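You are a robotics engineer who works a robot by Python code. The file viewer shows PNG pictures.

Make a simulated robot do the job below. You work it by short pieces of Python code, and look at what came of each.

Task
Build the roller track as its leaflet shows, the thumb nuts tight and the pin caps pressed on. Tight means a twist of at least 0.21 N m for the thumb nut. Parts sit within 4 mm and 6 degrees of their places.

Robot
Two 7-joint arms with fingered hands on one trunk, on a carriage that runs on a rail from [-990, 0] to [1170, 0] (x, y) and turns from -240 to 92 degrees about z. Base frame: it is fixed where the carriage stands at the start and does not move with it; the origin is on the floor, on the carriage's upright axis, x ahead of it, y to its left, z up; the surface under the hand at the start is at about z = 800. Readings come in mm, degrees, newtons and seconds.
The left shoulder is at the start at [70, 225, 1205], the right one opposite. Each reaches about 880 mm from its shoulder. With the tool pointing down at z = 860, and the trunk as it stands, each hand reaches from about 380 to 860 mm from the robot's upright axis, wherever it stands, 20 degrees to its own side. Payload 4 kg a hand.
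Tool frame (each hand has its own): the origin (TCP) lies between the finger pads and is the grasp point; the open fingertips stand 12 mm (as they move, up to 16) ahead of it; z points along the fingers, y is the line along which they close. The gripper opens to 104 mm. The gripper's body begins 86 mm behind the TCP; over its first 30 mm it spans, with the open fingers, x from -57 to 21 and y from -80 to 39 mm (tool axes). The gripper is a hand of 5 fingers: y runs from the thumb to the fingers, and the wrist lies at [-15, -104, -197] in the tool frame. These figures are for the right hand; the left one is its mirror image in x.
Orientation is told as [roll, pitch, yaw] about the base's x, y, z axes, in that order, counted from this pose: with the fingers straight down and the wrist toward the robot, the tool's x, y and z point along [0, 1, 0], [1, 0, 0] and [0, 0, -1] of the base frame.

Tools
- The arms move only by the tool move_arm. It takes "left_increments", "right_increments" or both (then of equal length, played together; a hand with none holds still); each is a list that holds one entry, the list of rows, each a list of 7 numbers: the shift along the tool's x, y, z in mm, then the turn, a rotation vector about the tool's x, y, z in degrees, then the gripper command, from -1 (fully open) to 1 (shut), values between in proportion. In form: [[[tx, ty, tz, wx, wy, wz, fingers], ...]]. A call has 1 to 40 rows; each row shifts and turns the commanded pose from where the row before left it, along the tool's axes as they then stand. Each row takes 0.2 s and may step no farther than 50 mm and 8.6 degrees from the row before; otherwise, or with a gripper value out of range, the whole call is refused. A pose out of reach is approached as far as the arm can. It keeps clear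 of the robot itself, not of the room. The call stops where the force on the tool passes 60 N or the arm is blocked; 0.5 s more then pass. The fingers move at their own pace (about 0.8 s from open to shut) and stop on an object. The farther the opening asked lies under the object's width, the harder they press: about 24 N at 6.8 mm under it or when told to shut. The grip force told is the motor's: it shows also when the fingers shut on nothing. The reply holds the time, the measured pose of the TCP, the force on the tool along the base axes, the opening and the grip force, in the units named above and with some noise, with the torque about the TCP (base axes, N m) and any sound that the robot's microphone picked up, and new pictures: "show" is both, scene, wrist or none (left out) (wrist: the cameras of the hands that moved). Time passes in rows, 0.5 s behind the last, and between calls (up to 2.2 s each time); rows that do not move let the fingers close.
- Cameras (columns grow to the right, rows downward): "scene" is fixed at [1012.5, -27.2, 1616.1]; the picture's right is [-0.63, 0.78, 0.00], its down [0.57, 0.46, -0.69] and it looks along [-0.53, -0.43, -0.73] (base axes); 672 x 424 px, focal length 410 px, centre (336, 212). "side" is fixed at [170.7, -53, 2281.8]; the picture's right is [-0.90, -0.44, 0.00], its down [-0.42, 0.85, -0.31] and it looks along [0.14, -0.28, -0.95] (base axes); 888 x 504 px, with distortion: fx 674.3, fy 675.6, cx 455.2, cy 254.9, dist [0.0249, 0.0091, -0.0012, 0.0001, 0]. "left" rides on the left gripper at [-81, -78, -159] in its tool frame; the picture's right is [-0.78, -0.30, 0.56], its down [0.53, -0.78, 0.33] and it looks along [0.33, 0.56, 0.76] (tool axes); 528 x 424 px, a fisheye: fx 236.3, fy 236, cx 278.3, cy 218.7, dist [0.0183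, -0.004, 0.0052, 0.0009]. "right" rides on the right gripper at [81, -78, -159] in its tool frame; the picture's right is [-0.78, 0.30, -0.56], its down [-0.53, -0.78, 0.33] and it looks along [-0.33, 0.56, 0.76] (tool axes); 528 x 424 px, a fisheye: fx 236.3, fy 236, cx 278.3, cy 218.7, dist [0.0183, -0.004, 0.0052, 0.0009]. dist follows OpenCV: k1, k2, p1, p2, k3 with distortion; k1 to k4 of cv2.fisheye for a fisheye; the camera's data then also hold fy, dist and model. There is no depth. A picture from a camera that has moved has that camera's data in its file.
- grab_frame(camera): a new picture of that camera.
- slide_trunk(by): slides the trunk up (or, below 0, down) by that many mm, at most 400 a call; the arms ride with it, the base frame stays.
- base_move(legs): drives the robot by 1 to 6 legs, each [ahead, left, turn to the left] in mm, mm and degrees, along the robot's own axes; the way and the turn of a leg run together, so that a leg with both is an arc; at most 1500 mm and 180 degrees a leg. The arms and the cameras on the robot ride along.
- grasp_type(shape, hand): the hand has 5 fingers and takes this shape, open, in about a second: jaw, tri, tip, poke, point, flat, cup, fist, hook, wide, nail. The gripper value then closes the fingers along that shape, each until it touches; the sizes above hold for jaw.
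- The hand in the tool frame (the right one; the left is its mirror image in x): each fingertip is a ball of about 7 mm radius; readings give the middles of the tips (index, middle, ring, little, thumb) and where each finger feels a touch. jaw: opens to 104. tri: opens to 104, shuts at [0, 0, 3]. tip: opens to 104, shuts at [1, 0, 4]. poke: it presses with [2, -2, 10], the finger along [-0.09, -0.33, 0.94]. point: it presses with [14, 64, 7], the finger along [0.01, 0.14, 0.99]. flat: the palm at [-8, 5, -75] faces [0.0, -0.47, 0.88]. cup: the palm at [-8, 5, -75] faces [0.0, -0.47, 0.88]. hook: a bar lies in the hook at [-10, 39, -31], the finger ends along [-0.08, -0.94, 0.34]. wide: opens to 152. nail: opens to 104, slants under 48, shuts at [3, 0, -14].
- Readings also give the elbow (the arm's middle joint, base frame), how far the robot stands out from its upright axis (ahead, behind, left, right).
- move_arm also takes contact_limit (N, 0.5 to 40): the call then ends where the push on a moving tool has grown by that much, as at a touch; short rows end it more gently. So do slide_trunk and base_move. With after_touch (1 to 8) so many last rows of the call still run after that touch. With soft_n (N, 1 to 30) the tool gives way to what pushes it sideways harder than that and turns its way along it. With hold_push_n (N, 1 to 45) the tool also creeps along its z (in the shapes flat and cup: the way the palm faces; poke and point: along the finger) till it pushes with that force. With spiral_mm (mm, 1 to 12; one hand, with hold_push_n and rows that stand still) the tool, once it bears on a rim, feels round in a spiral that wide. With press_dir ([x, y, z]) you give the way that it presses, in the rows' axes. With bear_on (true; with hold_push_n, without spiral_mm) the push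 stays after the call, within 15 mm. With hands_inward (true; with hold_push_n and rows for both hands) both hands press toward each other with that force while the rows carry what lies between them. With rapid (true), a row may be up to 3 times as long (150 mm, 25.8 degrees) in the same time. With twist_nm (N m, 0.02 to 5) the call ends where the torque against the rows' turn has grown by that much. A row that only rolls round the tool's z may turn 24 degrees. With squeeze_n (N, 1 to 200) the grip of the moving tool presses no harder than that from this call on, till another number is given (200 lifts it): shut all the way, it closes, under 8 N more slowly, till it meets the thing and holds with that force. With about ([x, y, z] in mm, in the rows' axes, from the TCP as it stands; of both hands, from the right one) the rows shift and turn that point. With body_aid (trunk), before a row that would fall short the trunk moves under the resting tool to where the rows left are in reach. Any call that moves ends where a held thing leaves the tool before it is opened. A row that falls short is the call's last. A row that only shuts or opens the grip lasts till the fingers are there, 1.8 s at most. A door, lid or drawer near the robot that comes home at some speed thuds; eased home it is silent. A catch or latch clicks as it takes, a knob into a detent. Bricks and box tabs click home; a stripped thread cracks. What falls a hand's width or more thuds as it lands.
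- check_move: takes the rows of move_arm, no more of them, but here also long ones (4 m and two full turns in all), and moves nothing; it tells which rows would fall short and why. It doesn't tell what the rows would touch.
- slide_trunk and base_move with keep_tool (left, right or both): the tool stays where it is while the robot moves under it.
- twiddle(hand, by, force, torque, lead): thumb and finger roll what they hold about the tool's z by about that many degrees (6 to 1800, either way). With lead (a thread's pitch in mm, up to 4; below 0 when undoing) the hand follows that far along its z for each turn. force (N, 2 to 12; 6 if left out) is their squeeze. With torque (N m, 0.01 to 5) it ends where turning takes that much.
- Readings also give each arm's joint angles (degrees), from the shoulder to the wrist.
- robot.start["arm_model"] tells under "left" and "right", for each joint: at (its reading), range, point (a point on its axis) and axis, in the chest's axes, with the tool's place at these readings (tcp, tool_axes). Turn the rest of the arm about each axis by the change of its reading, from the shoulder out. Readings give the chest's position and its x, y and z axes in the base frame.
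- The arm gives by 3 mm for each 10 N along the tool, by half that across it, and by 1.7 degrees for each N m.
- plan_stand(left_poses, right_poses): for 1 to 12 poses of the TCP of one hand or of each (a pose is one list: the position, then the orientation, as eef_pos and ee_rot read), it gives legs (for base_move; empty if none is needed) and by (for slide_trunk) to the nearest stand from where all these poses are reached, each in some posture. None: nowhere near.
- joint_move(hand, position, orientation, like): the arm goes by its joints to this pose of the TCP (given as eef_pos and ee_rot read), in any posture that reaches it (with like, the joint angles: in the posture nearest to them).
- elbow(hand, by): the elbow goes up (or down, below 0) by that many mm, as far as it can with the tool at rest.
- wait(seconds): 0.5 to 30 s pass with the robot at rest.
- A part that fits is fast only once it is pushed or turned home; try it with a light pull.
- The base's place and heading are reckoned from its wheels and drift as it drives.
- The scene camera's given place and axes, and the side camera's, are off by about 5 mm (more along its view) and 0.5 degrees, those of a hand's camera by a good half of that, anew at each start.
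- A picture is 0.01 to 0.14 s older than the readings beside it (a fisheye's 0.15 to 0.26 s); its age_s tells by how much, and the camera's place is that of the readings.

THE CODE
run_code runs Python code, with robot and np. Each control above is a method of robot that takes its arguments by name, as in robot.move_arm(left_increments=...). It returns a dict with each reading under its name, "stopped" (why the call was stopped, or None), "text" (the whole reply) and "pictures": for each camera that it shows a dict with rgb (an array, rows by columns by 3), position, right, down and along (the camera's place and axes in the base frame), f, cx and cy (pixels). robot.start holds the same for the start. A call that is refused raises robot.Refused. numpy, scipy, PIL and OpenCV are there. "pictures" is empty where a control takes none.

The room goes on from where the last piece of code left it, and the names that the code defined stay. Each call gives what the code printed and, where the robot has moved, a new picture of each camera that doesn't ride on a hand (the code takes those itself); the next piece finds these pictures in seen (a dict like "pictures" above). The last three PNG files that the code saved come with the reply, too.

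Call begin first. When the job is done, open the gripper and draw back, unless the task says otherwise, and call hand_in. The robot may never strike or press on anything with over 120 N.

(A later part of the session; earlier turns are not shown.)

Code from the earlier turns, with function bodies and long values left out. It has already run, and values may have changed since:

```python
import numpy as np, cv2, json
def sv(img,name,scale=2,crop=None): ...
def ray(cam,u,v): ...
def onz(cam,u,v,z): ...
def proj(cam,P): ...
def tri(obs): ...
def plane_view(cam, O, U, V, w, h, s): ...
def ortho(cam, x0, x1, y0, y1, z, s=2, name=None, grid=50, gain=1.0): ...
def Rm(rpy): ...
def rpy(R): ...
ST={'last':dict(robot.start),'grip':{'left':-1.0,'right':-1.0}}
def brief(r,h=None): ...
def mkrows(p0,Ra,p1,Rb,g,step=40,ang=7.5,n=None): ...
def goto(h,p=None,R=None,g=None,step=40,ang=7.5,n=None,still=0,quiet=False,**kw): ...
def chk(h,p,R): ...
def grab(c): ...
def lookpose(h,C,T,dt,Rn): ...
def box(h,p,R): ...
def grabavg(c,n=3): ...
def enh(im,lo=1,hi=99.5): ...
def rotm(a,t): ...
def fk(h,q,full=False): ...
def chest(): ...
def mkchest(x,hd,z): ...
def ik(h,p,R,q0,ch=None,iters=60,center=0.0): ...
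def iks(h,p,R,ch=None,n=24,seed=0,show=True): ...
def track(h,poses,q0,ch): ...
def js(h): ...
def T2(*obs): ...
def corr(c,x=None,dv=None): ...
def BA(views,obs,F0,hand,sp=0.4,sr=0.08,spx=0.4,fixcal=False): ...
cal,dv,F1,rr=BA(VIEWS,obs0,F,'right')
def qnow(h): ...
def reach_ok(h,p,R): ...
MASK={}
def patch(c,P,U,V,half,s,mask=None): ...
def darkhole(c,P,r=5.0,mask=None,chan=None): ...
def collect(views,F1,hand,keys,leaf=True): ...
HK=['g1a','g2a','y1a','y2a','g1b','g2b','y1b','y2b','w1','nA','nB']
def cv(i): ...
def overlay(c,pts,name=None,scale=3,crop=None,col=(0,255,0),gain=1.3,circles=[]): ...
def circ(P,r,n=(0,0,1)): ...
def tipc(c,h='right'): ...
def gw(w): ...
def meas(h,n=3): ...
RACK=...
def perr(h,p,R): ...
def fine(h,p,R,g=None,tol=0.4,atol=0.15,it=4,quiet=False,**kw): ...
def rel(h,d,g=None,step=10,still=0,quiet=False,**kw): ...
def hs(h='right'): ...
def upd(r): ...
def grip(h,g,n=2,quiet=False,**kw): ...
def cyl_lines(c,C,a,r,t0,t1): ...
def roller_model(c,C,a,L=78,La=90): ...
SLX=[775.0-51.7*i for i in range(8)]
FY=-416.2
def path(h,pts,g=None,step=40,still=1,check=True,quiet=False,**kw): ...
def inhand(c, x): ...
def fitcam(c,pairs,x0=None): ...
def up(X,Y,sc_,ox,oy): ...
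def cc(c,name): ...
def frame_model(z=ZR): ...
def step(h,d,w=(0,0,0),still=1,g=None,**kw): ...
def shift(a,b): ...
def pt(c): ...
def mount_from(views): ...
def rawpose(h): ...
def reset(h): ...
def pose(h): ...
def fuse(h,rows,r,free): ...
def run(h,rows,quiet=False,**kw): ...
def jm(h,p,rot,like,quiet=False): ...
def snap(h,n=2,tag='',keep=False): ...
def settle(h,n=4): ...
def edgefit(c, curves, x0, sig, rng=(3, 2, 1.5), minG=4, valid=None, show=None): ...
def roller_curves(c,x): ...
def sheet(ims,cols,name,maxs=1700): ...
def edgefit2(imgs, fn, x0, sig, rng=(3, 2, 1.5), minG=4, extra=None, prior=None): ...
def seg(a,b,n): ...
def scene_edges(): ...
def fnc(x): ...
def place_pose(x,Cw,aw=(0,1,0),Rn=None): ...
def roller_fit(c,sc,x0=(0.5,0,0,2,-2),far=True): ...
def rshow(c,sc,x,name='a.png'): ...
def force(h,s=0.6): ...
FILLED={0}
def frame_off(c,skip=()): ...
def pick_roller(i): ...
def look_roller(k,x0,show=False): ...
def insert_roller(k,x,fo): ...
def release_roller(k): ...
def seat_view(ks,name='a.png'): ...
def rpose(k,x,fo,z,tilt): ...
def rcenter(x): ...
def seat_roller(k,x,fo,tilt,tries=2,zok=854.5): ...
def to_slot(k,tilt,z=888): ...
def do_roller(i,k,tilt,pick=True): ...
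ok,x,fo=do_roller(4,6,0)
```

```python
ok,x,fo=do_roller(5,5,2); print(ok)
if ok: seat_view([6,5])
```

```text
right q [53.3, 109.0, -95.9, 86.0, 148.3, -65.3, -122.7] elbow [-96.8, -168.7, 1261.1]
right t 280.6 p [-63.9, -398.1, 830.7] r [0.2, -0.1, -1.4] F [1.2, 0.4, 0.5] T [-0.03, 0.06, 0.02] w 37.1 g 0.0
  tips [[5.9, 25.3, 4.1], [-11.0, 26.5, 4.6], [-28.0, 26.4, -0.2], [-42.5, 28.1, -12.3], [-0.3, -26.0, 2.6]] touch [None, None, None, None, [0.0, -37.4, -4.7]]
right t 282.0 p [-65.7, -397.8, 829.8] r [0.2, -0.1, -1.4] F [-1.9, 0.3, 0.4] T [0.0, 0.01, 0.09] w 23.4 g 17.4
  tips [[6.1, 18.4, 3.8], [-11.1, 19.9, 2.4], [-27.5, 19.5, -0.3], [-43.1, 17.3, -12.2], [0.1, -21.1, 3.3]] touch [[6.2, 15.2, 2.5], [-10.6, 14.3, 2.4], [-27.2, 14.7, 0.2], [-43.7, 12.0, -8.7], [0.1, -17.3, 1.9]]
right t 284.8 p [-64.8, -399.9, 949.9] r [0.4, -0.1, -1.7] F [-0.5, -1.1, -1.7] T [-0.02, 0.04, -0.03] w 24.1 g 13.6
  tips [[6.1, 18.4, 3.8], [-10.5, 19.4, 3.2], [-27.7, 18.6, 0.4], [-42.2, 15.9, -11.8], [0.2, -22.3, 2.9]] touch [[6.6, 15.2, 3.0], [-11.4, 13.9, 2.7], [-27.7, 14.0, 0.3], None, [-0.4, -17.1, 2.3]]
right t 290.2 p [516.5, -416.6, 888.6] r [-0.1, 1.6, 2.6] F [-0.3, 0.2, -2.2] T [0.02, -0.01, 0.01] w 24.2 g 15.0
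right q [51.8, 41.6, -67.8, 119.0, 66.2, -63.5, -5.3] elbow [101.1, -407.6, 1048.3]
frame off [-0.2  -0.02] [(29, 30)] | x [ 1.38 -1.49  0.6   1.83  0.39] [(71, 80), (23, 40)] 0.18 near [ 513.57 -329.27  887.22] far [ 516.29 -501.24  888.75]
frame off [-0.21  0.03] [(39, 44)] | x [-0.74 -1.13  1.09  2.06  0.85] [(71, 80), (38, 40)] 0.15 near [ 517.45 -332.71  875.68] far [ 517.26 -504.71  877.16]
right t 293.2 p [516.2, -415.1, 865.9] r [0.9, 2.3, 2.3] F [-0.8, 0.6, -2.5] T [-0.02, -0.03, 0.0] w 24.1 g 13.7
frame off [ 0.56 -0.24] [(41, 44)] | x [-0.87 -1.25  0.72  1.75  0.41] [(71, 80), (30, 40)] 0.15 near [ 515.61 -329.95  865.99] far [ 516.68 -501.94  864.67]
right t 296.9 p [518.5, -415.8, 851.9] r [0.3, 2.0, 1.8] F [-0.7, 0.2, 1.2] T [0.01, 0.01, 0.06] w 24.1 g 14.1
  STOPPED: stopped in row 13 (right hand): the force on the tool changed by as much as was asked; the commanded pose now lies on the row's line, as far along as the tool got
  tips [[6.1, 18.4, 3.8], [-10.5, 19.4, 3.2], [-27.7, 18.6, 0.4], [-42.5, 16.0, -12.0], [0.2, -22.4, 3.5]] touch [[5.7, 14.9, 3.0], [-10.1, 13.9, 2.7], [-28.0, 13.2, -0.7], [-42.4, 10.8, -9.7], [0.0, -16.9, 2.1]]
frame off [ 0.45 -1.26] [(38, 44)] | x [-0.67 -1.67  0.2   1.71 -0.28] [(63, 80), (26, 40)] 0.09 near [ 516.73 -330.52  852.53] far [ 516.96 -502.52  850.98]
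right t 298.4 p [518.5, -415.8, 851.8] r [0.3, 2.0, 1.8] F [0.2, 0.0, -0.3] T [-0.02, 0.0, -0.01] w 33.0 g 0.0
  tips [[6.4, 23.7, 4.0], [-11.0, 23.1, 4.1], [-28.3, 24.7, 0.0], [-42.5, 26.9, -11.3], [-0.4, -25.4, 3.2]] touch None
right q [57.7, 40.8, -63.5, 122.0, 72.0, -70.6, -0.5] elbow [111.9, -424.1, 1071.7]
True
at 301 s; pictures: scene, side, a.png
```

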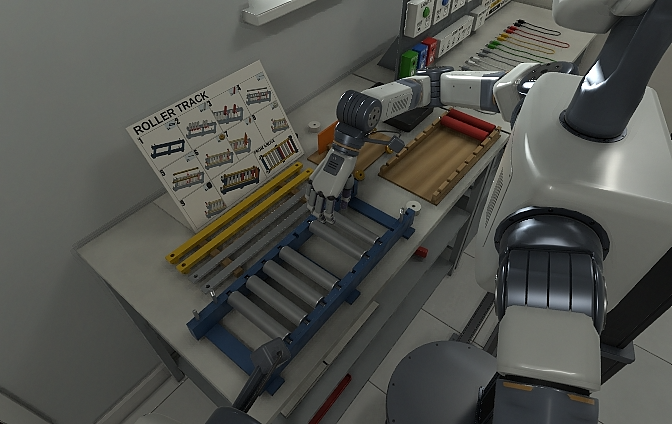

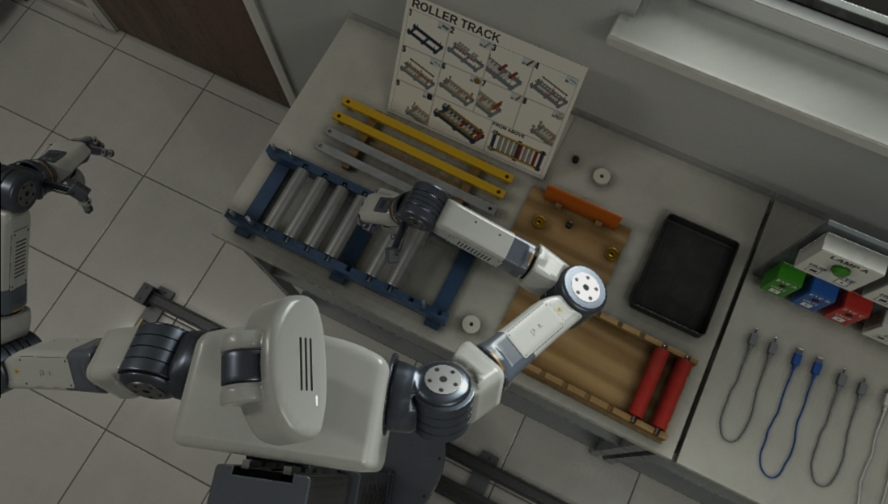

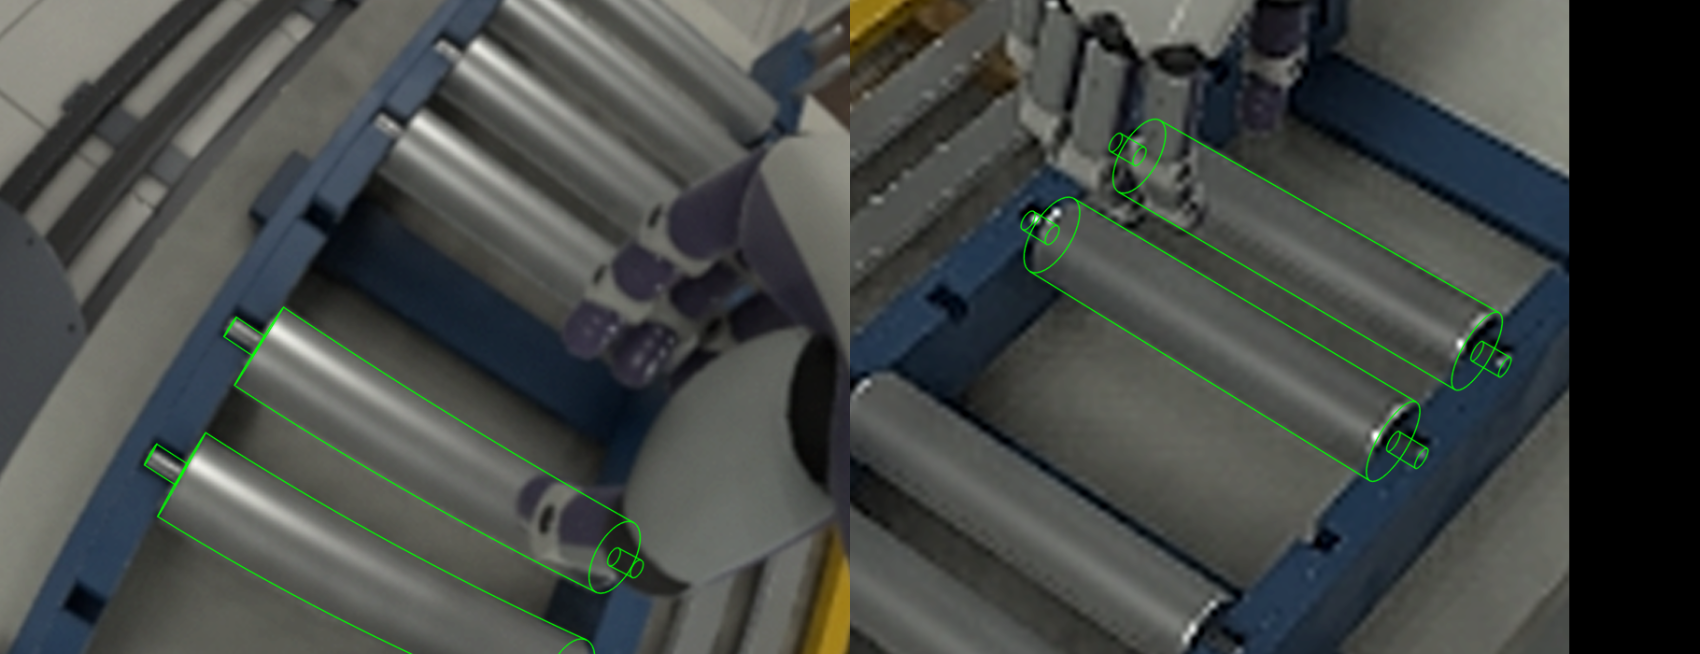

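```python
def pick_roller(i,dz=2):
    P=RACK[i]; ST['grip']['right']=gw(37)
    p0,_=pose('right'); pts=[]
    if p0[0]>480: pts.append(([450,-440,950],[0,0,0]))
    pts+=[([P[0],P[1]-5,950],[0,0,-1.4]),(P+[1,1,36],[0,0,-1.4])]
    r=path('right',pts,step=35,quiet=True)
    if r is None: return False
    js('right'); settle('right',4); goto('right',P+[1,1,36],[0,0,-1.4],quiet=True)
    r=goto('right',P+[0.5,1,dz],[0,0,-1.4],step=4,contact_limit=5); hs()
    if pose('right')[0][2]>832+dz: print('too high'); return False
    grip('right',gw(20),3); hs()
    rel('right',[0,0,20],step=5,quiet=True); r=rel('right',[0,0,100],step=25,still=2); hs()
    return abs(r['right_width']-24)<3
ok=pick_roller(6,6.5); print(ok)
if ok:
    to_slot(4,-8,892); x,fo=look_roller(4,[0.8,-0.8,4,2.5,1],True)
```

```text
right q [54.0, 106.3, -98.5, 73.7, 151.4, -72.8, -129.2] elbow [-98.9, -179.1, 1249.8]
right t 311.2 p [-117.0, -397.8, 835.0] r [-0.2, 0.2, -1.6] F [0.3, -0.1, 0.0] T [-0.02, 0.01, -0.02] w 35.1 g 0.0
  tips [[5.5, 26.2, 3.8], [-11.3, 25.8, 4.0], [-28.0, 26.1, -0.1], [-42.3, 27.4, -12.3], [0.1, -25.6, 3.1]] touch None
right t 312.7 p [-117.3, -398.0, 835.0] r [-0.3, 0.1, -1.4] F [0.7, 1.4, 0.1] T [0.0, 0.0, 0.04] w 23.4 g 12.8
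  tips [[5.6, 19.6, 4.2], [-11.6, 19.1, 4.5], [-28.7, 20.2, 0.1], [-42.5, 15.9, -12.3], [0.1, -21.1, 3.2]] touch [[6.6, 14.7, 4.1], [-10.9, 14.4, 3.2], [-28.4, 15.0, 1.3], None, [0.3, -16.2, 3.1]]
right t 315.5 p [-117.0, -396.9, 955.8] r [-0.3, 0.1, -1.6] F [-0.1, 0.6, -2.2] T [-0.01, 0.03, 0.0] w 24.5 g 16.6
  tips [[5.6, 19.6, 4.2], [-11.6, 19.1, 4.5], [-28.8, 19.6, 0.3], [-42.5, 15.9, -12.3], [0.1, -21.1, 3.2]] touch [[6.4, 16.2, 3.9], [-10.0, 15.1, 4.1], [-27.2, 13.5, 1.4], None, [0.1, -15.3, 2.5]]
True
right t 321.0 p [566.8, -413.9, 890.5] r [0.1, -8.0, 3.2] F [0.2, -0.6, -1.5] T [-0.02, -0.02, -0.01] w 23.5 g 14.9
right q [47.4, 37.1, -64.1, 116.0, 64.9, -56.6, -8.2] elbow [121.9, -399.8, 1018.8]
frame off [-0.18  1.18] [(26, 30)] | x [-0.16 -1.36  5.41  0.74 -0.77] [(78, 80), (39, 40)] 0.14 near [ 562.52 -328.36  886.49] far [ 570.12 -500.17  883.65]
x [-0.16 -1.36  5.41  0.74 -0.77] near [ 562.52 -328.36  886.49] far [ 570.12 -500.17  883.65]
at 321 s; pictures: scene, side, a.png
```

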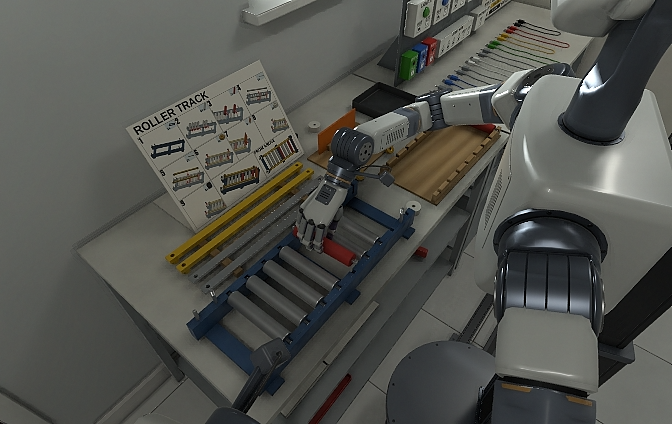

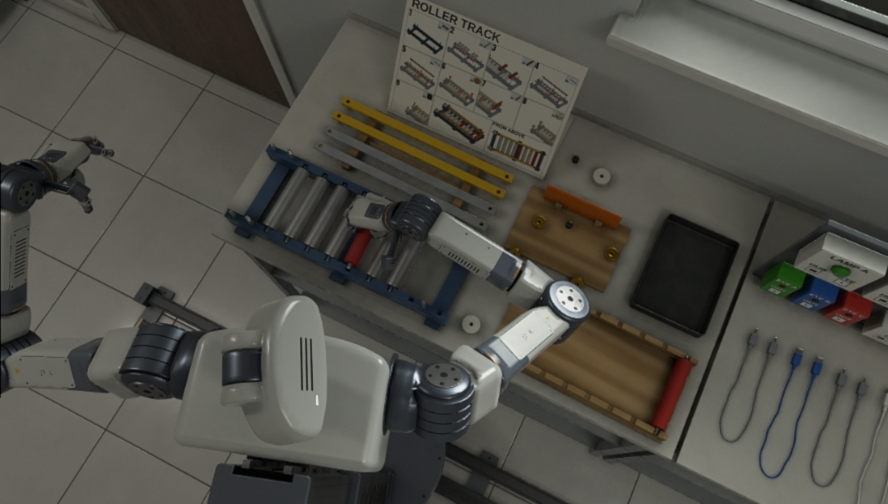

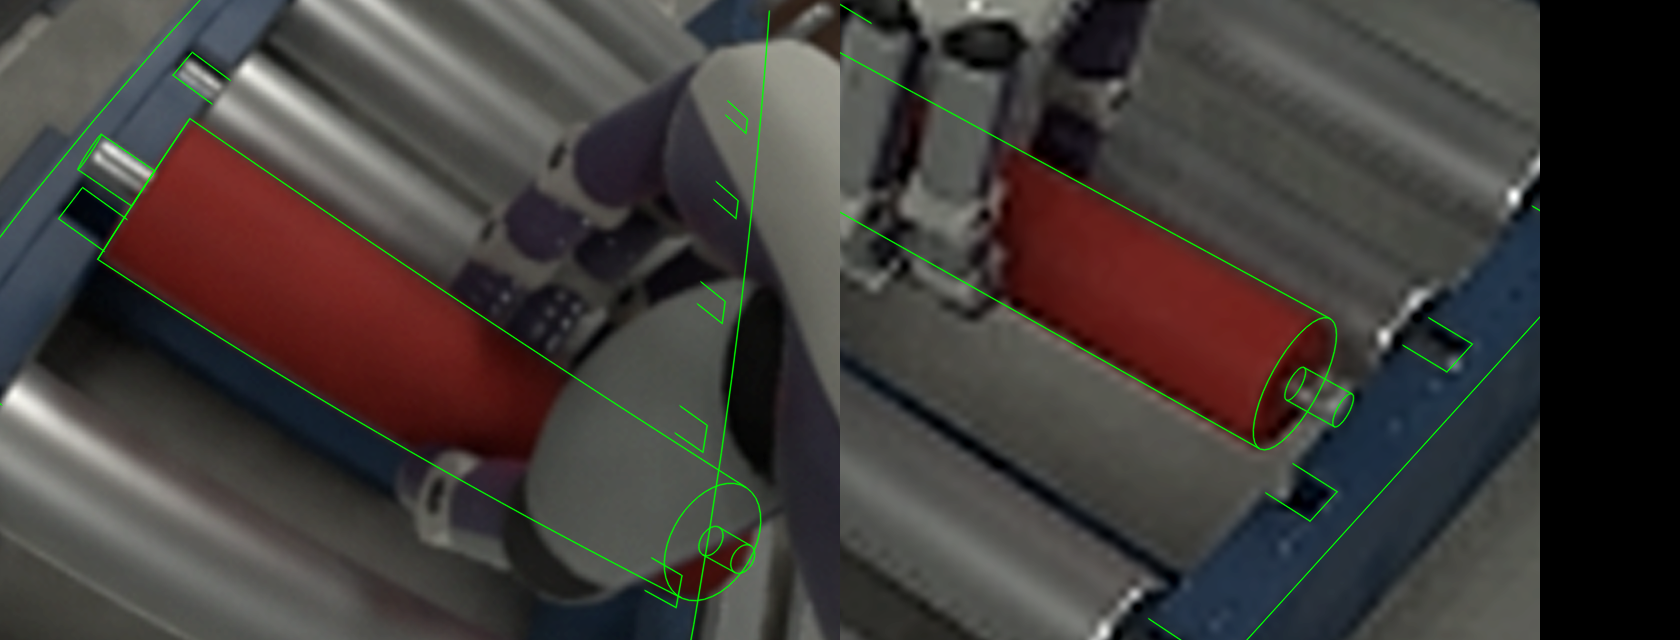

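```python
k=4; tilt=-8
p,R=rpose(k,x,fo,877,tilt); goto('right',p,R,step=6,still=1,quiet=True)
x,fo=look_roller(k,x); p,R=rpose(k,x,fo,876,tilt); goto('right',p,R,still=1,quiet=True)
p,R=rpose(k,x,fo,865,tilt); r=goto('right',p,R,step=2,still=1,contact_limit=3)
x,fo=look_roller(k,x)
ok,x=seat_roller(k,x,fo,tilt,tries=1,zok=856); print(ok)
if ok:
    grip('right',gw(33),3); hs(); rel('right',[0,0,30],step=4,still=1); rel('right',[0,0,70],step=25,still=2,quiet=True); FILLED.add(k); seat_view([3,5,4])
else: look_roller(k,x,True)
```

```text
frame off [0.21 0.17] [(20, 30)] | x [-0.17 -1.19  5.94  0.02 -0.08] [(77, 80), (40, 40)] 0.14 near [ 567.21 -329.1   875.06] far [ 569.1  -501.07  877.7 ]
right t 324.0 p [568.1, -416.2, 872.8] r [-0.2, -8.1, 0.0] F [-0.9, -0.6, -2.7] T [0.01, 0.0, -0.04] w 23.8 g 13.5
frame off [-0.5  -0.72] [(19, 30)] | x [ 1.31 -1.91  5.13  1.08 -0.09] [(73, 80), (36, 40)] 0.08 near [ 569.18 -328.4   866.34] far [ 566.   -500.37  865.96]
right t 327.8 p [569.1, -417.8, 859.1] r [-0.2, -8.0, 1.1] F [-0.1, 0.1, -1.3] T [-0.06, 0.0, 0.0] w 24.4 g 15.9
  STOPPED: stopped in row 13 (right hand): the force on the tool changed by as much as was asked; the commanded pose now lies on the row's line, as far along as the tool got
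  tips [[7.1, 20.1, 4.3], [-11.4, 20.0, 4.0], [-27.4, 18.8, 0.7], [-42.5, 15.9, -12.3], [0.3, -21.3, 2.6]] touch [[7.2, 14.8, 4.1], [-10.3, 15.0, 3.6], [-28.1, 13.8, 0.4], None, [0.0, -17.4, 3.2]]
frame off [-0.01 -0.51] [(13, 30)] | x [ 3.26 -1.9   5.16  1.63  1.85] [(67, 80), (40, 40)] 0.17 near [ 569.07 -328.63  851.  ] far [ 566.67 -500.53  856.43]
True
right t 329.6 p [569.0, -417.9, 859.3] r [-0.2, -8.0, 1.0] F [0.4, -0.5, 2.5] T [-0.02, -0.01, -0.03] w 33.9 g 0.1
  tips [[6.1, 23.9, 3.3], [-11.3, 23.1, 3.0], [-28.3, 24.2, -0.4], [-42.5, 19.7, -11.6], [0.5, -24.8, 2.5]] touch [None, [-10.7, 40.8, -0.1], None, None, [0.0, -41.0, -12.5]]
right t 331.6 p [570.4, -416.9, 888.6] r [-0.2, -8.0, 1.0] F [-0.5, 0.1, -0.4] T [0.01, -0.01, 0.03] w 31.4 g 0.1
at 333 s; pictures: scene, side, a.png
```

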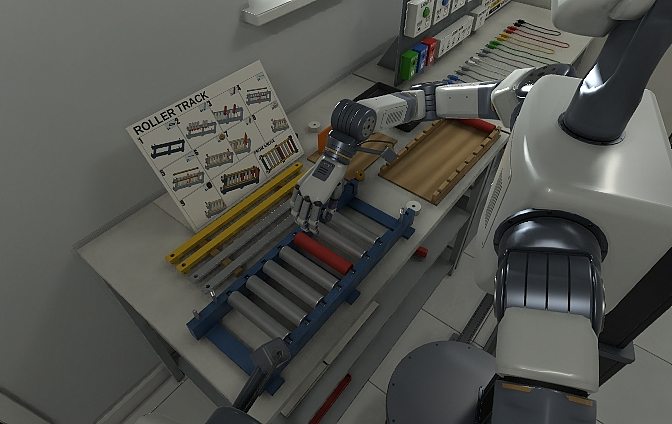

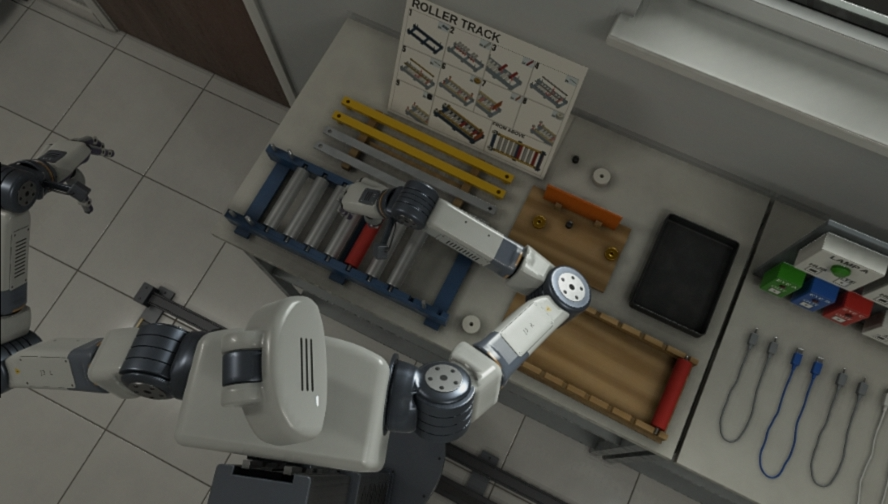

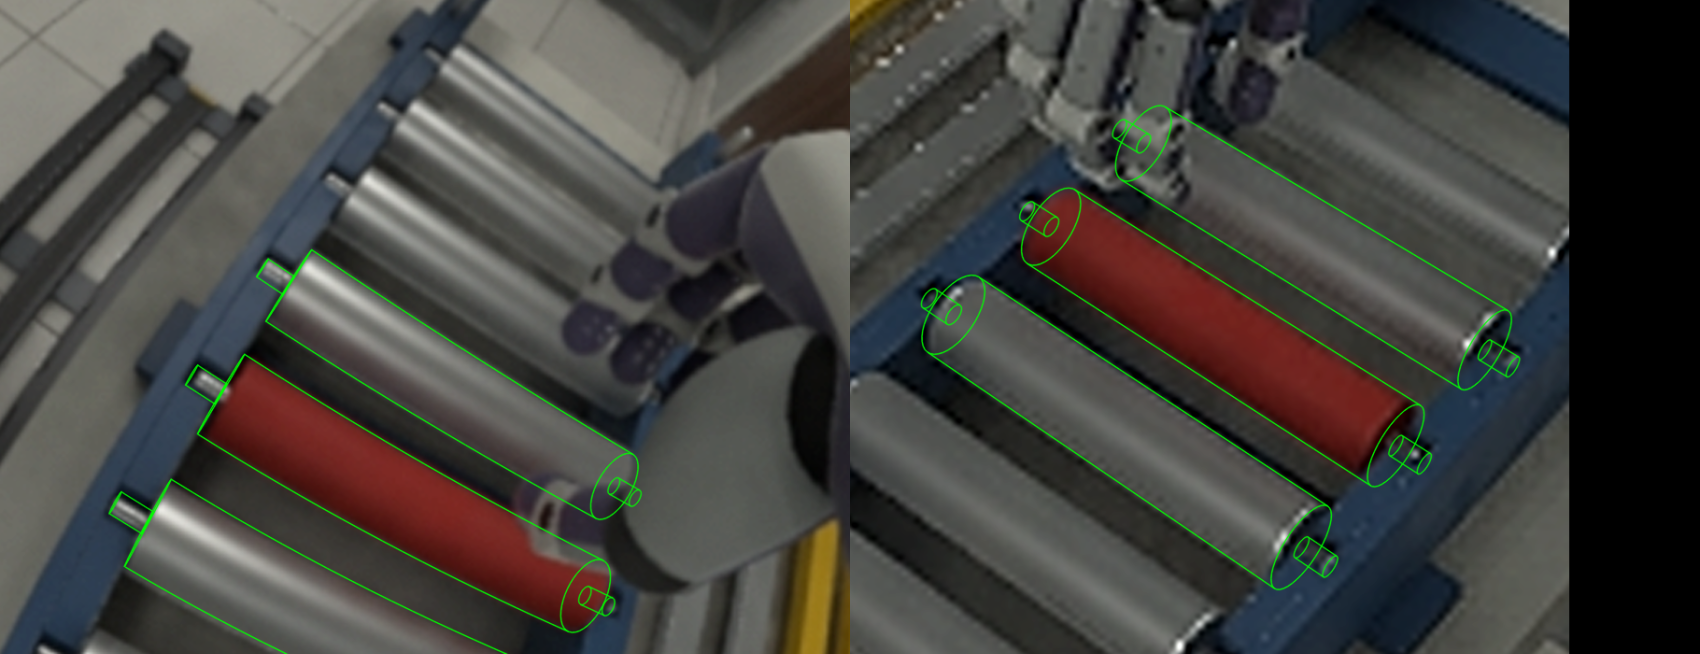

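```python
goto('right',[560,-430,950],[0,0,0],quiet=True)
ok=pick_roller(7,6); print(ok)
if ok:
    k=7; tilt=-14
    to_slot(k,tilt,892); x,fo=look_roller(k,[0.8,-1.2,4.5,1.5,0],True)
```

```text
right q [51.6, 101.4, -100.5, 57.7, 156.3, -81.6, -138.0] elbow [-94.7, -202.4, 1231.6]
right t 344.1 p [-168.1, -396.6, 833.6] r [0.2, -0.1, -1.6] F [0.1, -0.3, -0.1] T [0.0, 0.03, 0.0] w 35.2 g 0.1
  tips [[7.3, 26.3, 3.8], [-10.5, 26.4, 4.4], [-27.6, 25.8, 0.1], [-42.9, 27.3, -11.3], [0.0, -25.8, 3.4]] touch None
right t 345.7 p [-168.1, -396.6, 833.8] r [0.0, -0.1, -1.5] F [0.5, 0.1, 0.1] T [-0.01, -0.01, 0.06] w 23.2 g 10.7
  tips [[6.0, 19.2, 4.0], [-11.6, 20.5, 3.1], [-27.2, 20.1, -0.6], [-41.2, 15.9, -12.2], [0.6, -21.6, 2.8]] touch [[6.3, 15.4, 4.0], [-11.5, 15.2, 4.6], [-26.8, 14.8, 1.1], None, [-0.2, -17.2, 2.7]]
right t 348.4 p [-168.7, -397.2, 957.1] r [0.0, 0.1, -1.1] F [0.1, 0.0, -2.3] T [-0.03, -0.03, 0.01] w 24.3 g 15.8
  tips [[5.9, 20.0, 4.3], [-10.1, 19.9, 3.3], [-27.7, 18.6, -0.1], [-41.2, 15.9, -12.2], [-0.6, -21.9, 3.1]] touch [[6.6, 15.8, 3.8], [-9.6, 14.7, 4.3], [-28.1, 13.8, 1.4], None, [-0.2, -17.2, 3.4]]
True
right t 353.9 p [411.5, -415.3, 888.2] r [0.0, -13.7, 3.3] F [0.1, -0.7, -1.5] T [-0.01, -0.01, -0.01] w 22.3 g 12.3
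right q [33.9, 68.1, -56.0, 125.9, 90.9, -39.9, -36.1] elbow [-29.7, -319.5, 1091.3]
frame off [ 0.   -0.74] [(16, 16)] | x [-0.27 -0.71  5.94  1.8   1.71] [(79, 80), (40, 40)] 0.17 near [ 410.78 -329.64  880.75] far [ 413.98 -501.57  884.46]
x [-0.27 -0.71  5.94  1.8   1.71] near [ 410.78 -329.64  880.75] far [ 413.98 -501.57  884.46]
at 354 s; pictures: scene, side, a.png
```

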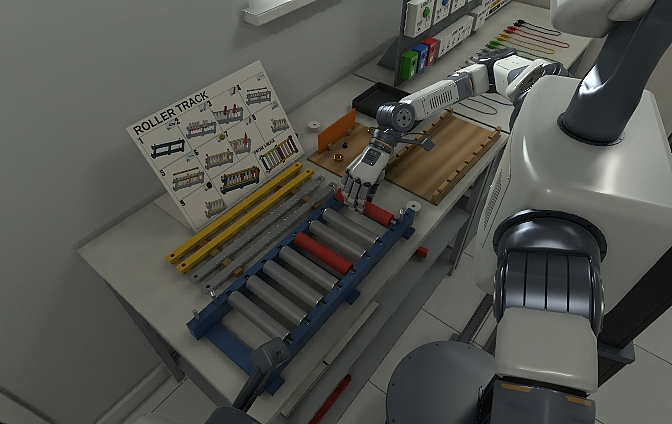

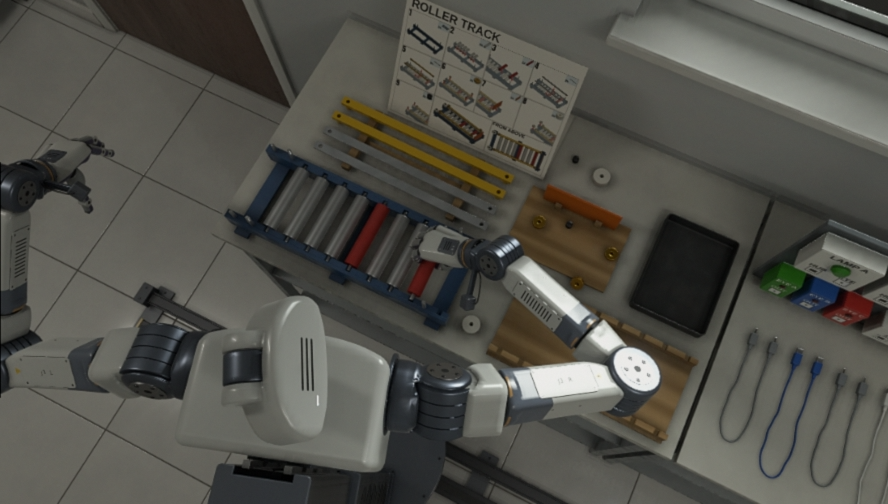

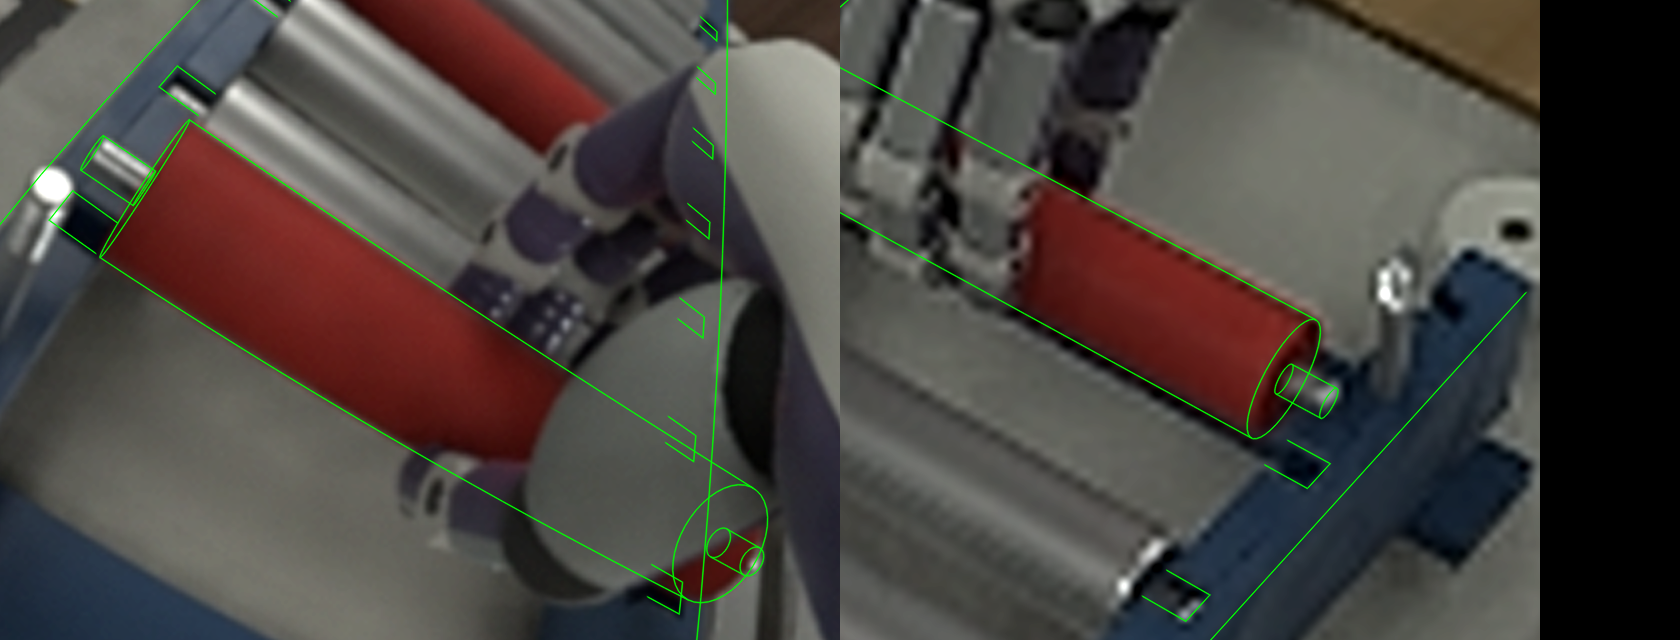

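```python
p,R=rpose(k,x,fo,877,tilt); goto('right',p,R,step=6,still=1,quiet=True)
x,fo=look_roller(k,x); p,R=rpose(k,x,fo,876,tilt); goto('right',p,R,still=1,quiet=True)
p,R=rpose(k,x,fo,865,tilt); r=goto('right',p,R,step=2,still=1,contact_limit=3)
x,fo=look_roller(k,x)
ok,x=seat_roller(k,x,fo,tilt,tries=2,zok=855); print(ok)
if ok:
    release_roller(k); seat_view([5,6,7])
else: look_roller(k,x,True)
```

```text
frame off [-0.   -0.46] [(16, 16)] | x [-0.31 -1.01  5.68  0.49  0.06] [(79, 80), (40, 40)] 0.13 near [ 411.3  -330.38  878.81] far [ 416.1  -502.28  875.03]
right t 357.2 p [413.4, -414.5, 871.9] r [-0.2, -13.9, 0.6] F [0.0, 0.3, -2.9] T [-0.01, -0.03, -0.01] w 23.7 g 13.5
frame off [ 0.   -0.79] [(16, 16)] | x [ 0.09 -1.02  4.64  1.69  1.38] [(80, 80), (40, 40)] 0.11 near [ 415.44 -329.43  864.75] far [ 411.03 -501.34  867.84]
right t 360.8 p [412.3, -415.5, 857.2] r [1.1, -14.1, 1.8] F [-0.1, -0.1, 0.2] T [-0.01, 0.02, -0.01] w 23.7 g 14.3
  STOPPED: stopped in row 13 (right hand): the force on the tool changed by as much as was asked; the commanded pose now lies on the row's line, as far along as the tool got
  tips [[6.1, 19.8, 5.0], [-10.4, 20.3, 4.0], [-28.5, 19.9, 0.3], [-41.2, 15.9, -12.2], [0.0, -20.8, 2.9]] touch [[5.6, 15.0, 4.5], [-10.8, 15.4, 3.5], [-27.8, 13.7, 1.0], None, [-0.4, -16.0, 3.5]]
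frame off [-0.    0.39] [(16, 16)] | x [-0.32 -0.82  5.11  1.72  2.31] [(70, 80), (40, 40)] 0.11 near [ 413.01 -329.72  850.92] far [ 412.51 -501.7   853.16]
True
right t 362.2 p [412.5, -415.5, 856.9] r [1.2, -14.1, 1.6] F [-0.5, -0.5, -0.1] T [0.01, 0.03, 0.04] w 31.4 g 0.0
  tips [[5.8, 24.4, 5.2], [-10.5, 24.0, 4.6], [-27.2, 24.5, 0.8], [-41.5, 26.8, -12.2], [-0.2, -25.4, 3.1]] touch None
at 365 s; pictures: scene, side, a.png
```

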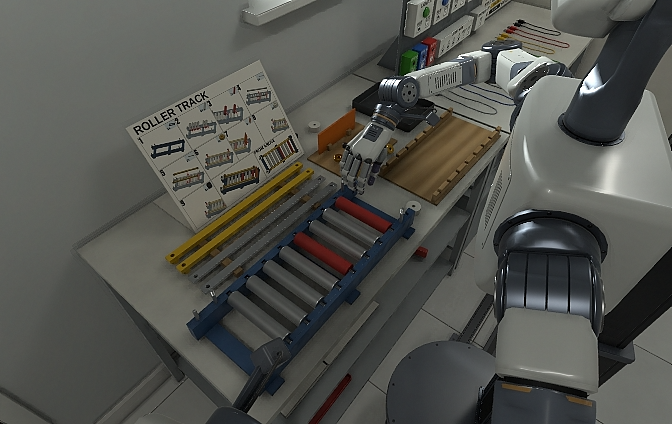

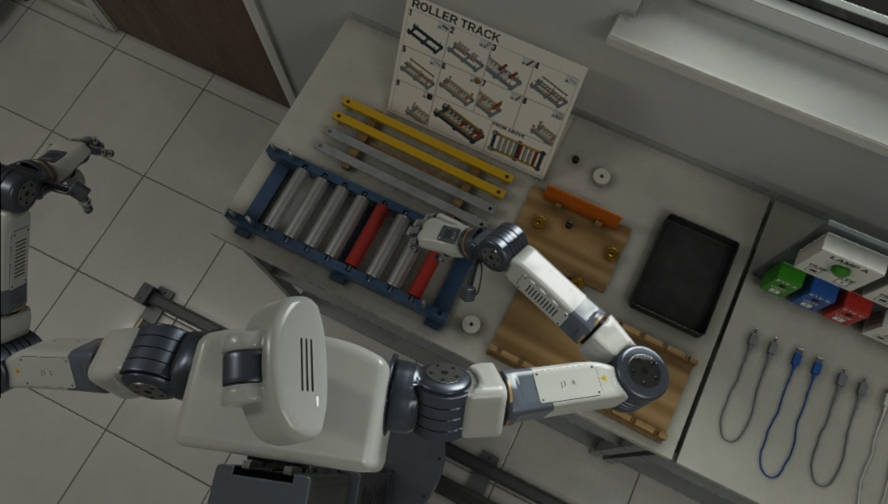

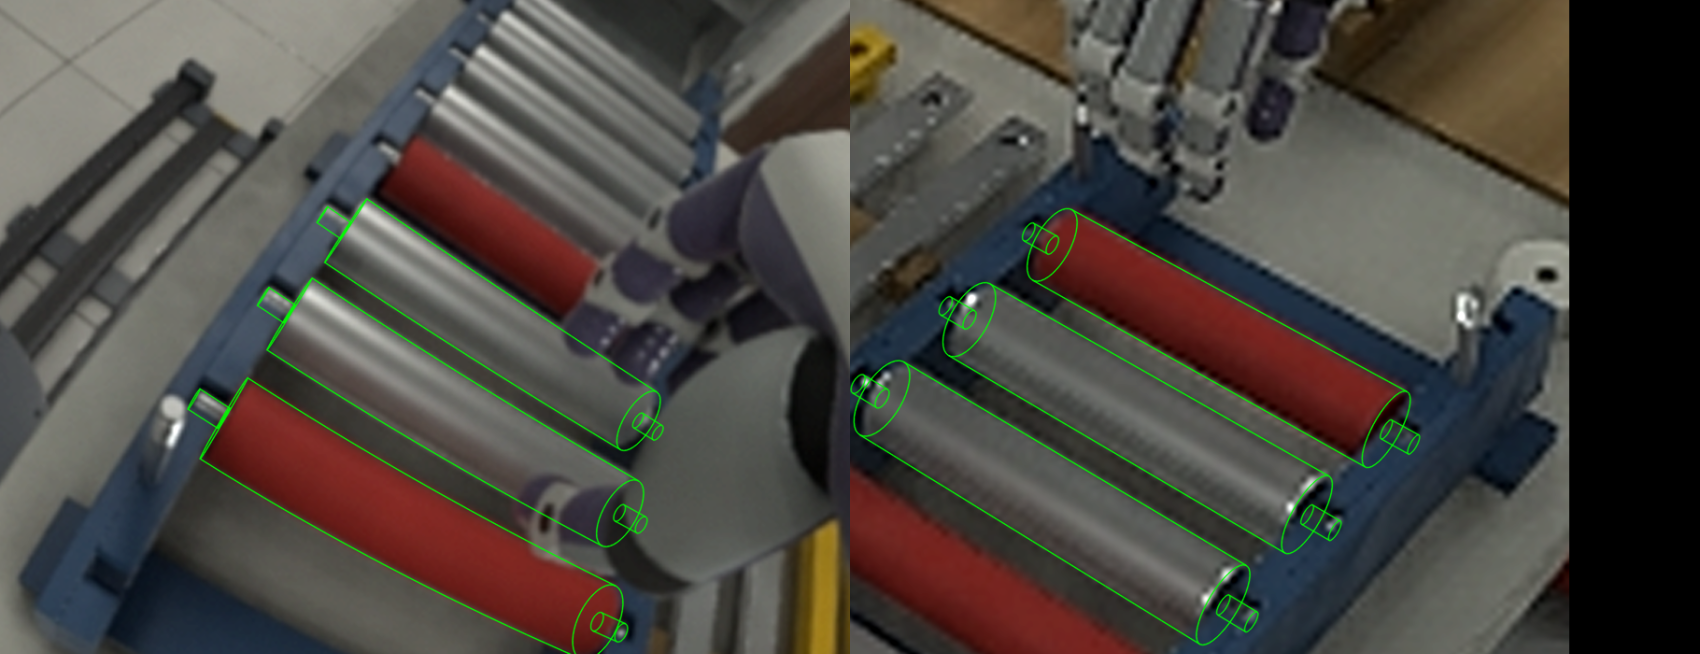

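```python
for P in ([594,-326,865],[594,-326,930],[594,-506,865],[569,-570,825],[566,-702,825]):
    print(P); iks('right',P,[0,0,-90],n=16)
for k in HK[:8]:
    o=[darkhole(cv(i),F1[k],5,MASK['right']) for i in range(24)]; print(k,np.round([a[1] for a in o if a is not None],1))
ims=[ortho(cv(14),330,480,-730,-480,825,4,None,50,1.6),ortho(cv(12),680,830,-730,-480,825,4,None,50,1.6),ortho(cv(19),330,480,-730,-480,825,4,None,50,1.6)]
sheet(ims,3,'a.png')
def vview(c,P,w,z0,z1,s=6):
    d=np.array(P[:2])-c['position'][:2]; d/=np.linalg.norm(d); U=np.array([d[1],-d[0],0])
    return plane_view(c,np.array([P[0],P[1],z1])-U*w/2,U,[0,0,-1],w,z1-z0,s)
ims=[enh(vview(cv(i),P,50,800,915)) for i,P in((1,[379,-506.2]),(2,[379,-326.2]),(12,[809,-506.2]),(12,[857,-506.2]),(3,[353,-653]))]
sheet(ims,5,'b.png')
```

```text
[594, -326, 865]
  mg 15 [  96.   -8. -121.  117. -120.   91.  -30.] elbow [ 403. -432. 1228.]
  mg 12 [  84.   -2. -112.  117.   51. -103.  141.] elbow [ 371. -446. 1158.]
  mg 5 [  -4.  -18.  -51.  117.  -50. -104.   45.] elbow [348. -89. 884.]
  mg 5 [  -4.  -18.  -51.  117.  130.  103. -136.] elbow [349. -87. 884.]
[594, -326, 930]
  mg 14 [ 111.   -9. -117.  121. -108.   85.  -30.] elbow [ 401. -412. 1314.]
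[594, -506, 865]
  mg 32 [  91.   11. -115.  100. -129.   80.  -61.] elbow [ 297. -471. 1199.]
  mg 22 [ 74.  16. -96. 100.  37. -93. 106.] elbow [ 267. -461. 1108.]
  mg 12 [  29.   -2.  -43.  100.  -15. -103.   55.] elbow [ 317. -293.  912.]
  mg 9 [  19.  -14.  -30.  100.  150.   97. -140.] elbow [ 366. -225.  900.]
[569, -570, 825]
  mg 29 [ 63.  20. -86.  91.  28. -86.  92.] elbow [ 236. -444. 1058.]
  mg 28 [  84.   17. -113.   91. -136.   73.  -70.] elbow [ 264. -472. 1160.]
  mg 22 [ 34.   7. -46.  91.  -3. -93.  60.] elbow [ 274. -338.  931.]
  mg 9 [  22.  -11.  -23.   91.  155.   87. -142.] elbow [ 351. -248.  902.]
[566, -702, 825]
  mg 37 [ 65.  14. -78.  62.  31. -70.  73.] elbow [ 272. -446. 1067.]
  mg 35 [  81.   13. -109.   62. -129.   59.  -93.] elbow [ 284. -468. 1144.]
  mg 31 [ 52.   8. -50.  62.  11. -75.  58.] elbow [ 294. -407. 1005.]
  mg 9 [  40.  -14.   -6.   62.  154.   72. -149.] elbow [ 390. -326.  965.]
g1a [4.5 4.6 4.4 4.7 4.5 4.5 4.5 4.6 4.5 4.5 4.4 4.5 4.3 4.4 4.4]
g2a [4.5 4.4 4.8 4.  4.3 4.4 4.4 4.2 4.3 4.3 4.2 4.2]
y1a [4.7 4.7 4.9 4.8 4.8 4.8 4.8 4.8 4.7 4.7 4.8 4.7 4.7 4.7]
y2a [4.8 4.8 4.6 4.8 4.7 4.7 4.8 4.8 4.7 4.7 4.7 4.6 4.7]
g1b [5.1 5.7 5.1 4.8 4.9 4.4 5.  4.9 5.1]
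g2b [5.3 5.6 5.3 4.9 4.8 4.5 4.9 5.  5.2]
y1b [5.3 5.2 5.1 4.7 4.8 4.8 5.2 5.2 5.2]
y2b [5.3 5.2 5.2 5.1 4.7 4.8 5.1 5.2 5.2 5.1]
at 365 s; pictures: a.png, b.png
```

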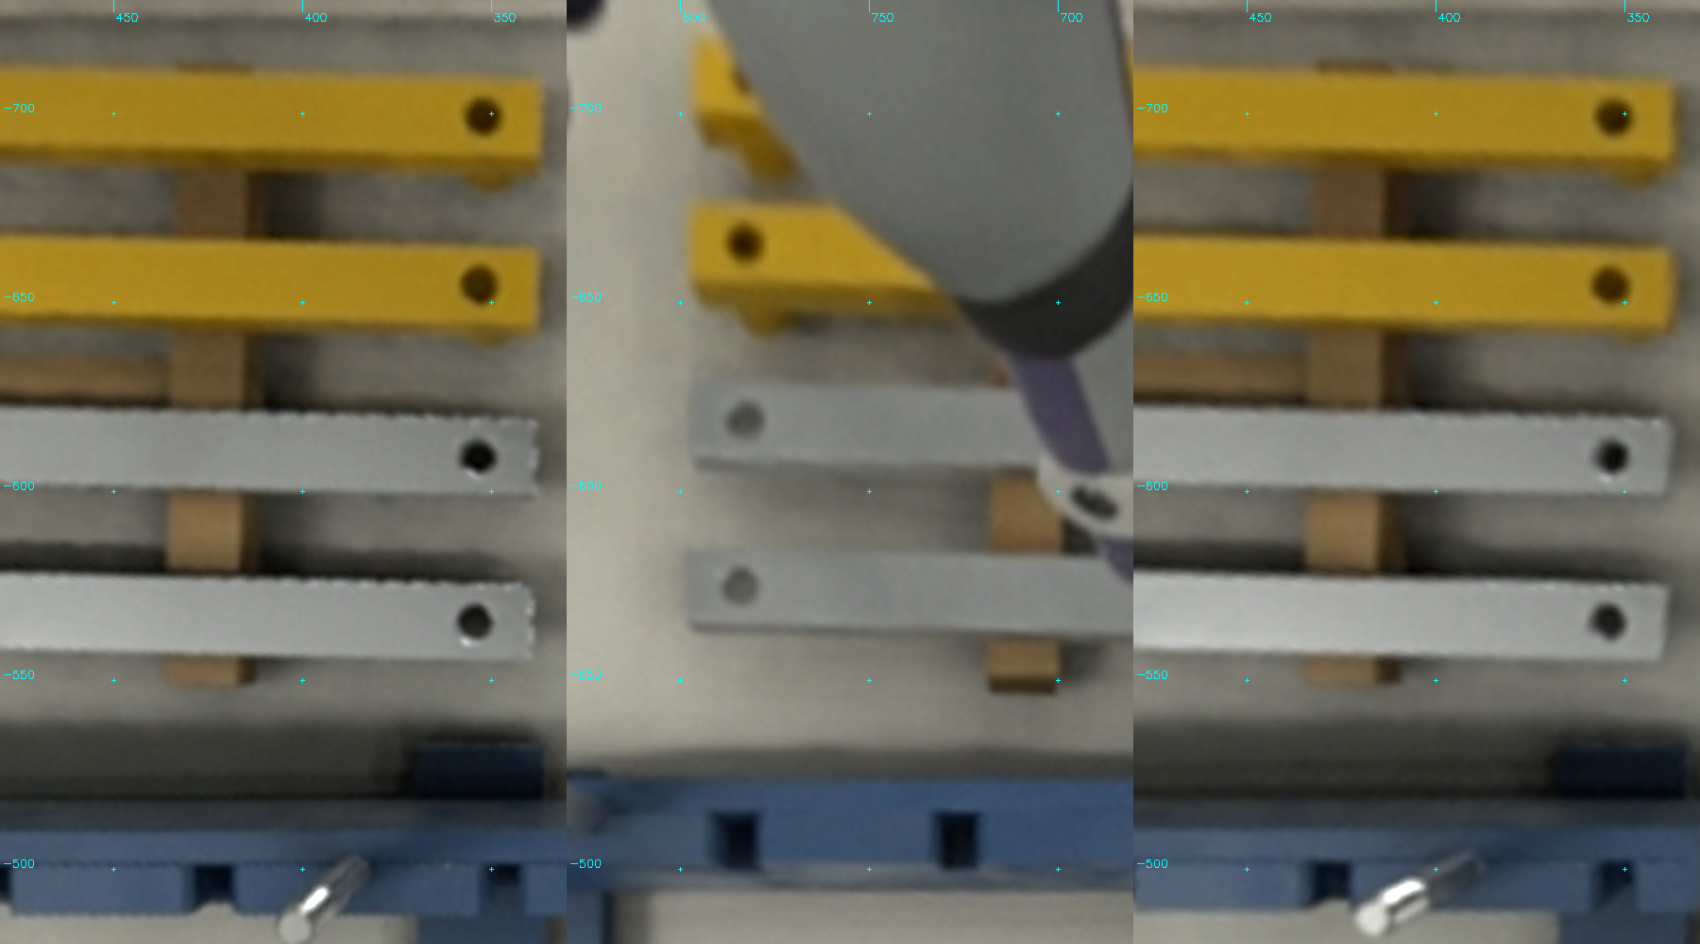

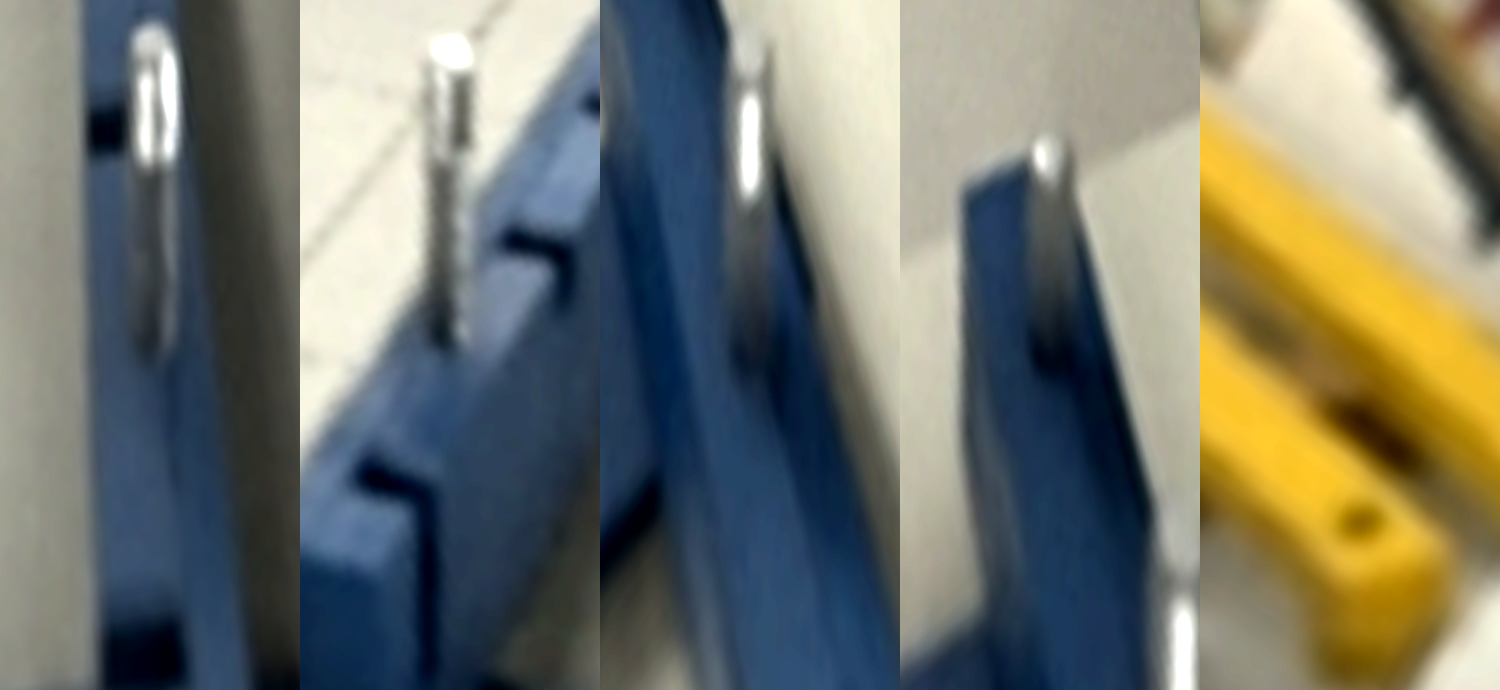

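```python
PS=[[569,-570,825],[566,-702,825],[566,-702,940],[594,-506,940],[594,-506,865],[594,-326,940],[594,-326,865]]
out=[]
for h,xs_,hds in(('left',(250,300,350,429),(-60,-72,-85)),('right',(650,720,790,860),(-95,-108,-120))):
  for xx in xs_:
    for hd in hds:
      for z in (1140,1205,1280):
        ch=mkchest(xx,hd,z); a=track(h,[(P,Rm([0,0,-90])) for P in [PS[0]]+PS],[50,40,-70,110,35,-80,80],ch)[1:]
        out.append((round(min(r[1] for r in a) if max(r[0] for r in a)<1 else -max(r[0] for r in a)),h,xx,hd,z,round(min(r[2] for r in a)),a[-1][3].round()))
out.sort(key=lambda o:-o[0])
for o in out[:10]: print(o)
print([o for o in out if o[2]==429 and o[3]==-72])
```

```text
(10, 'left', 250, -72, 1280, 1081, array([ 24.,  66., -61., 126.,  22., -52.,  53.]))
(8, 'right', 650, -108, 1205, 1025, array([  68.,   13., -105.,  131.,   25.,  -97.,  100.]))
(8, 'right', 720, -108, 1280, 1023, array([ 31.,  31., -81., 128.,   2., -86.,  68.]))
(7, 'right', 650, -108, 1140, 1015, array([  89.,    9., -107.,  135.,   43.,  -93.,  112.]))
(6, 'left', 300, -72, 1280, 1072, array([ 26.,  59., -65., 129.,  16., -60.,  57.]))
(6, 'right', 650, -95, 1280, 998, array([ 24.,  27., -79., 129.,  -7., -97.,  75.]))
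(5, 'left', 350, -72, 1280, 1064, array([ 28.,  51., -70., 130.,  11., -69.,  61.]))
(5, 'left', 429, -72, 1280, 1040, array([ 30.,  38., -78., 130.,   4., -81.,  66.]))
(5, 'right', 790, -108, 1280, 1055, array([ 29.,  43., -75., 130.,   6., -76.,  64.]))
(5, 'right', 860, -108, 1280, 1076, array([ 27.,  55., -68., 130.,  13., -65.,  59.]))
[(5, 'left', 429, -72, 1280, 1040, array([ 30.,  38., -78., 130.,   4., -81.,  66.])), (-4, 'left', 429, -72, 1205, 1024, array([ 55.,  39., -91., 139.,  18., -88.,  79.])), (-26, 'left', 429, -72, 1140, 1010, array([ 77.,  37., -98., 144.,  34., -89.,  90.]))]
at 365 s; pictures: none, as the robot has not moved
```

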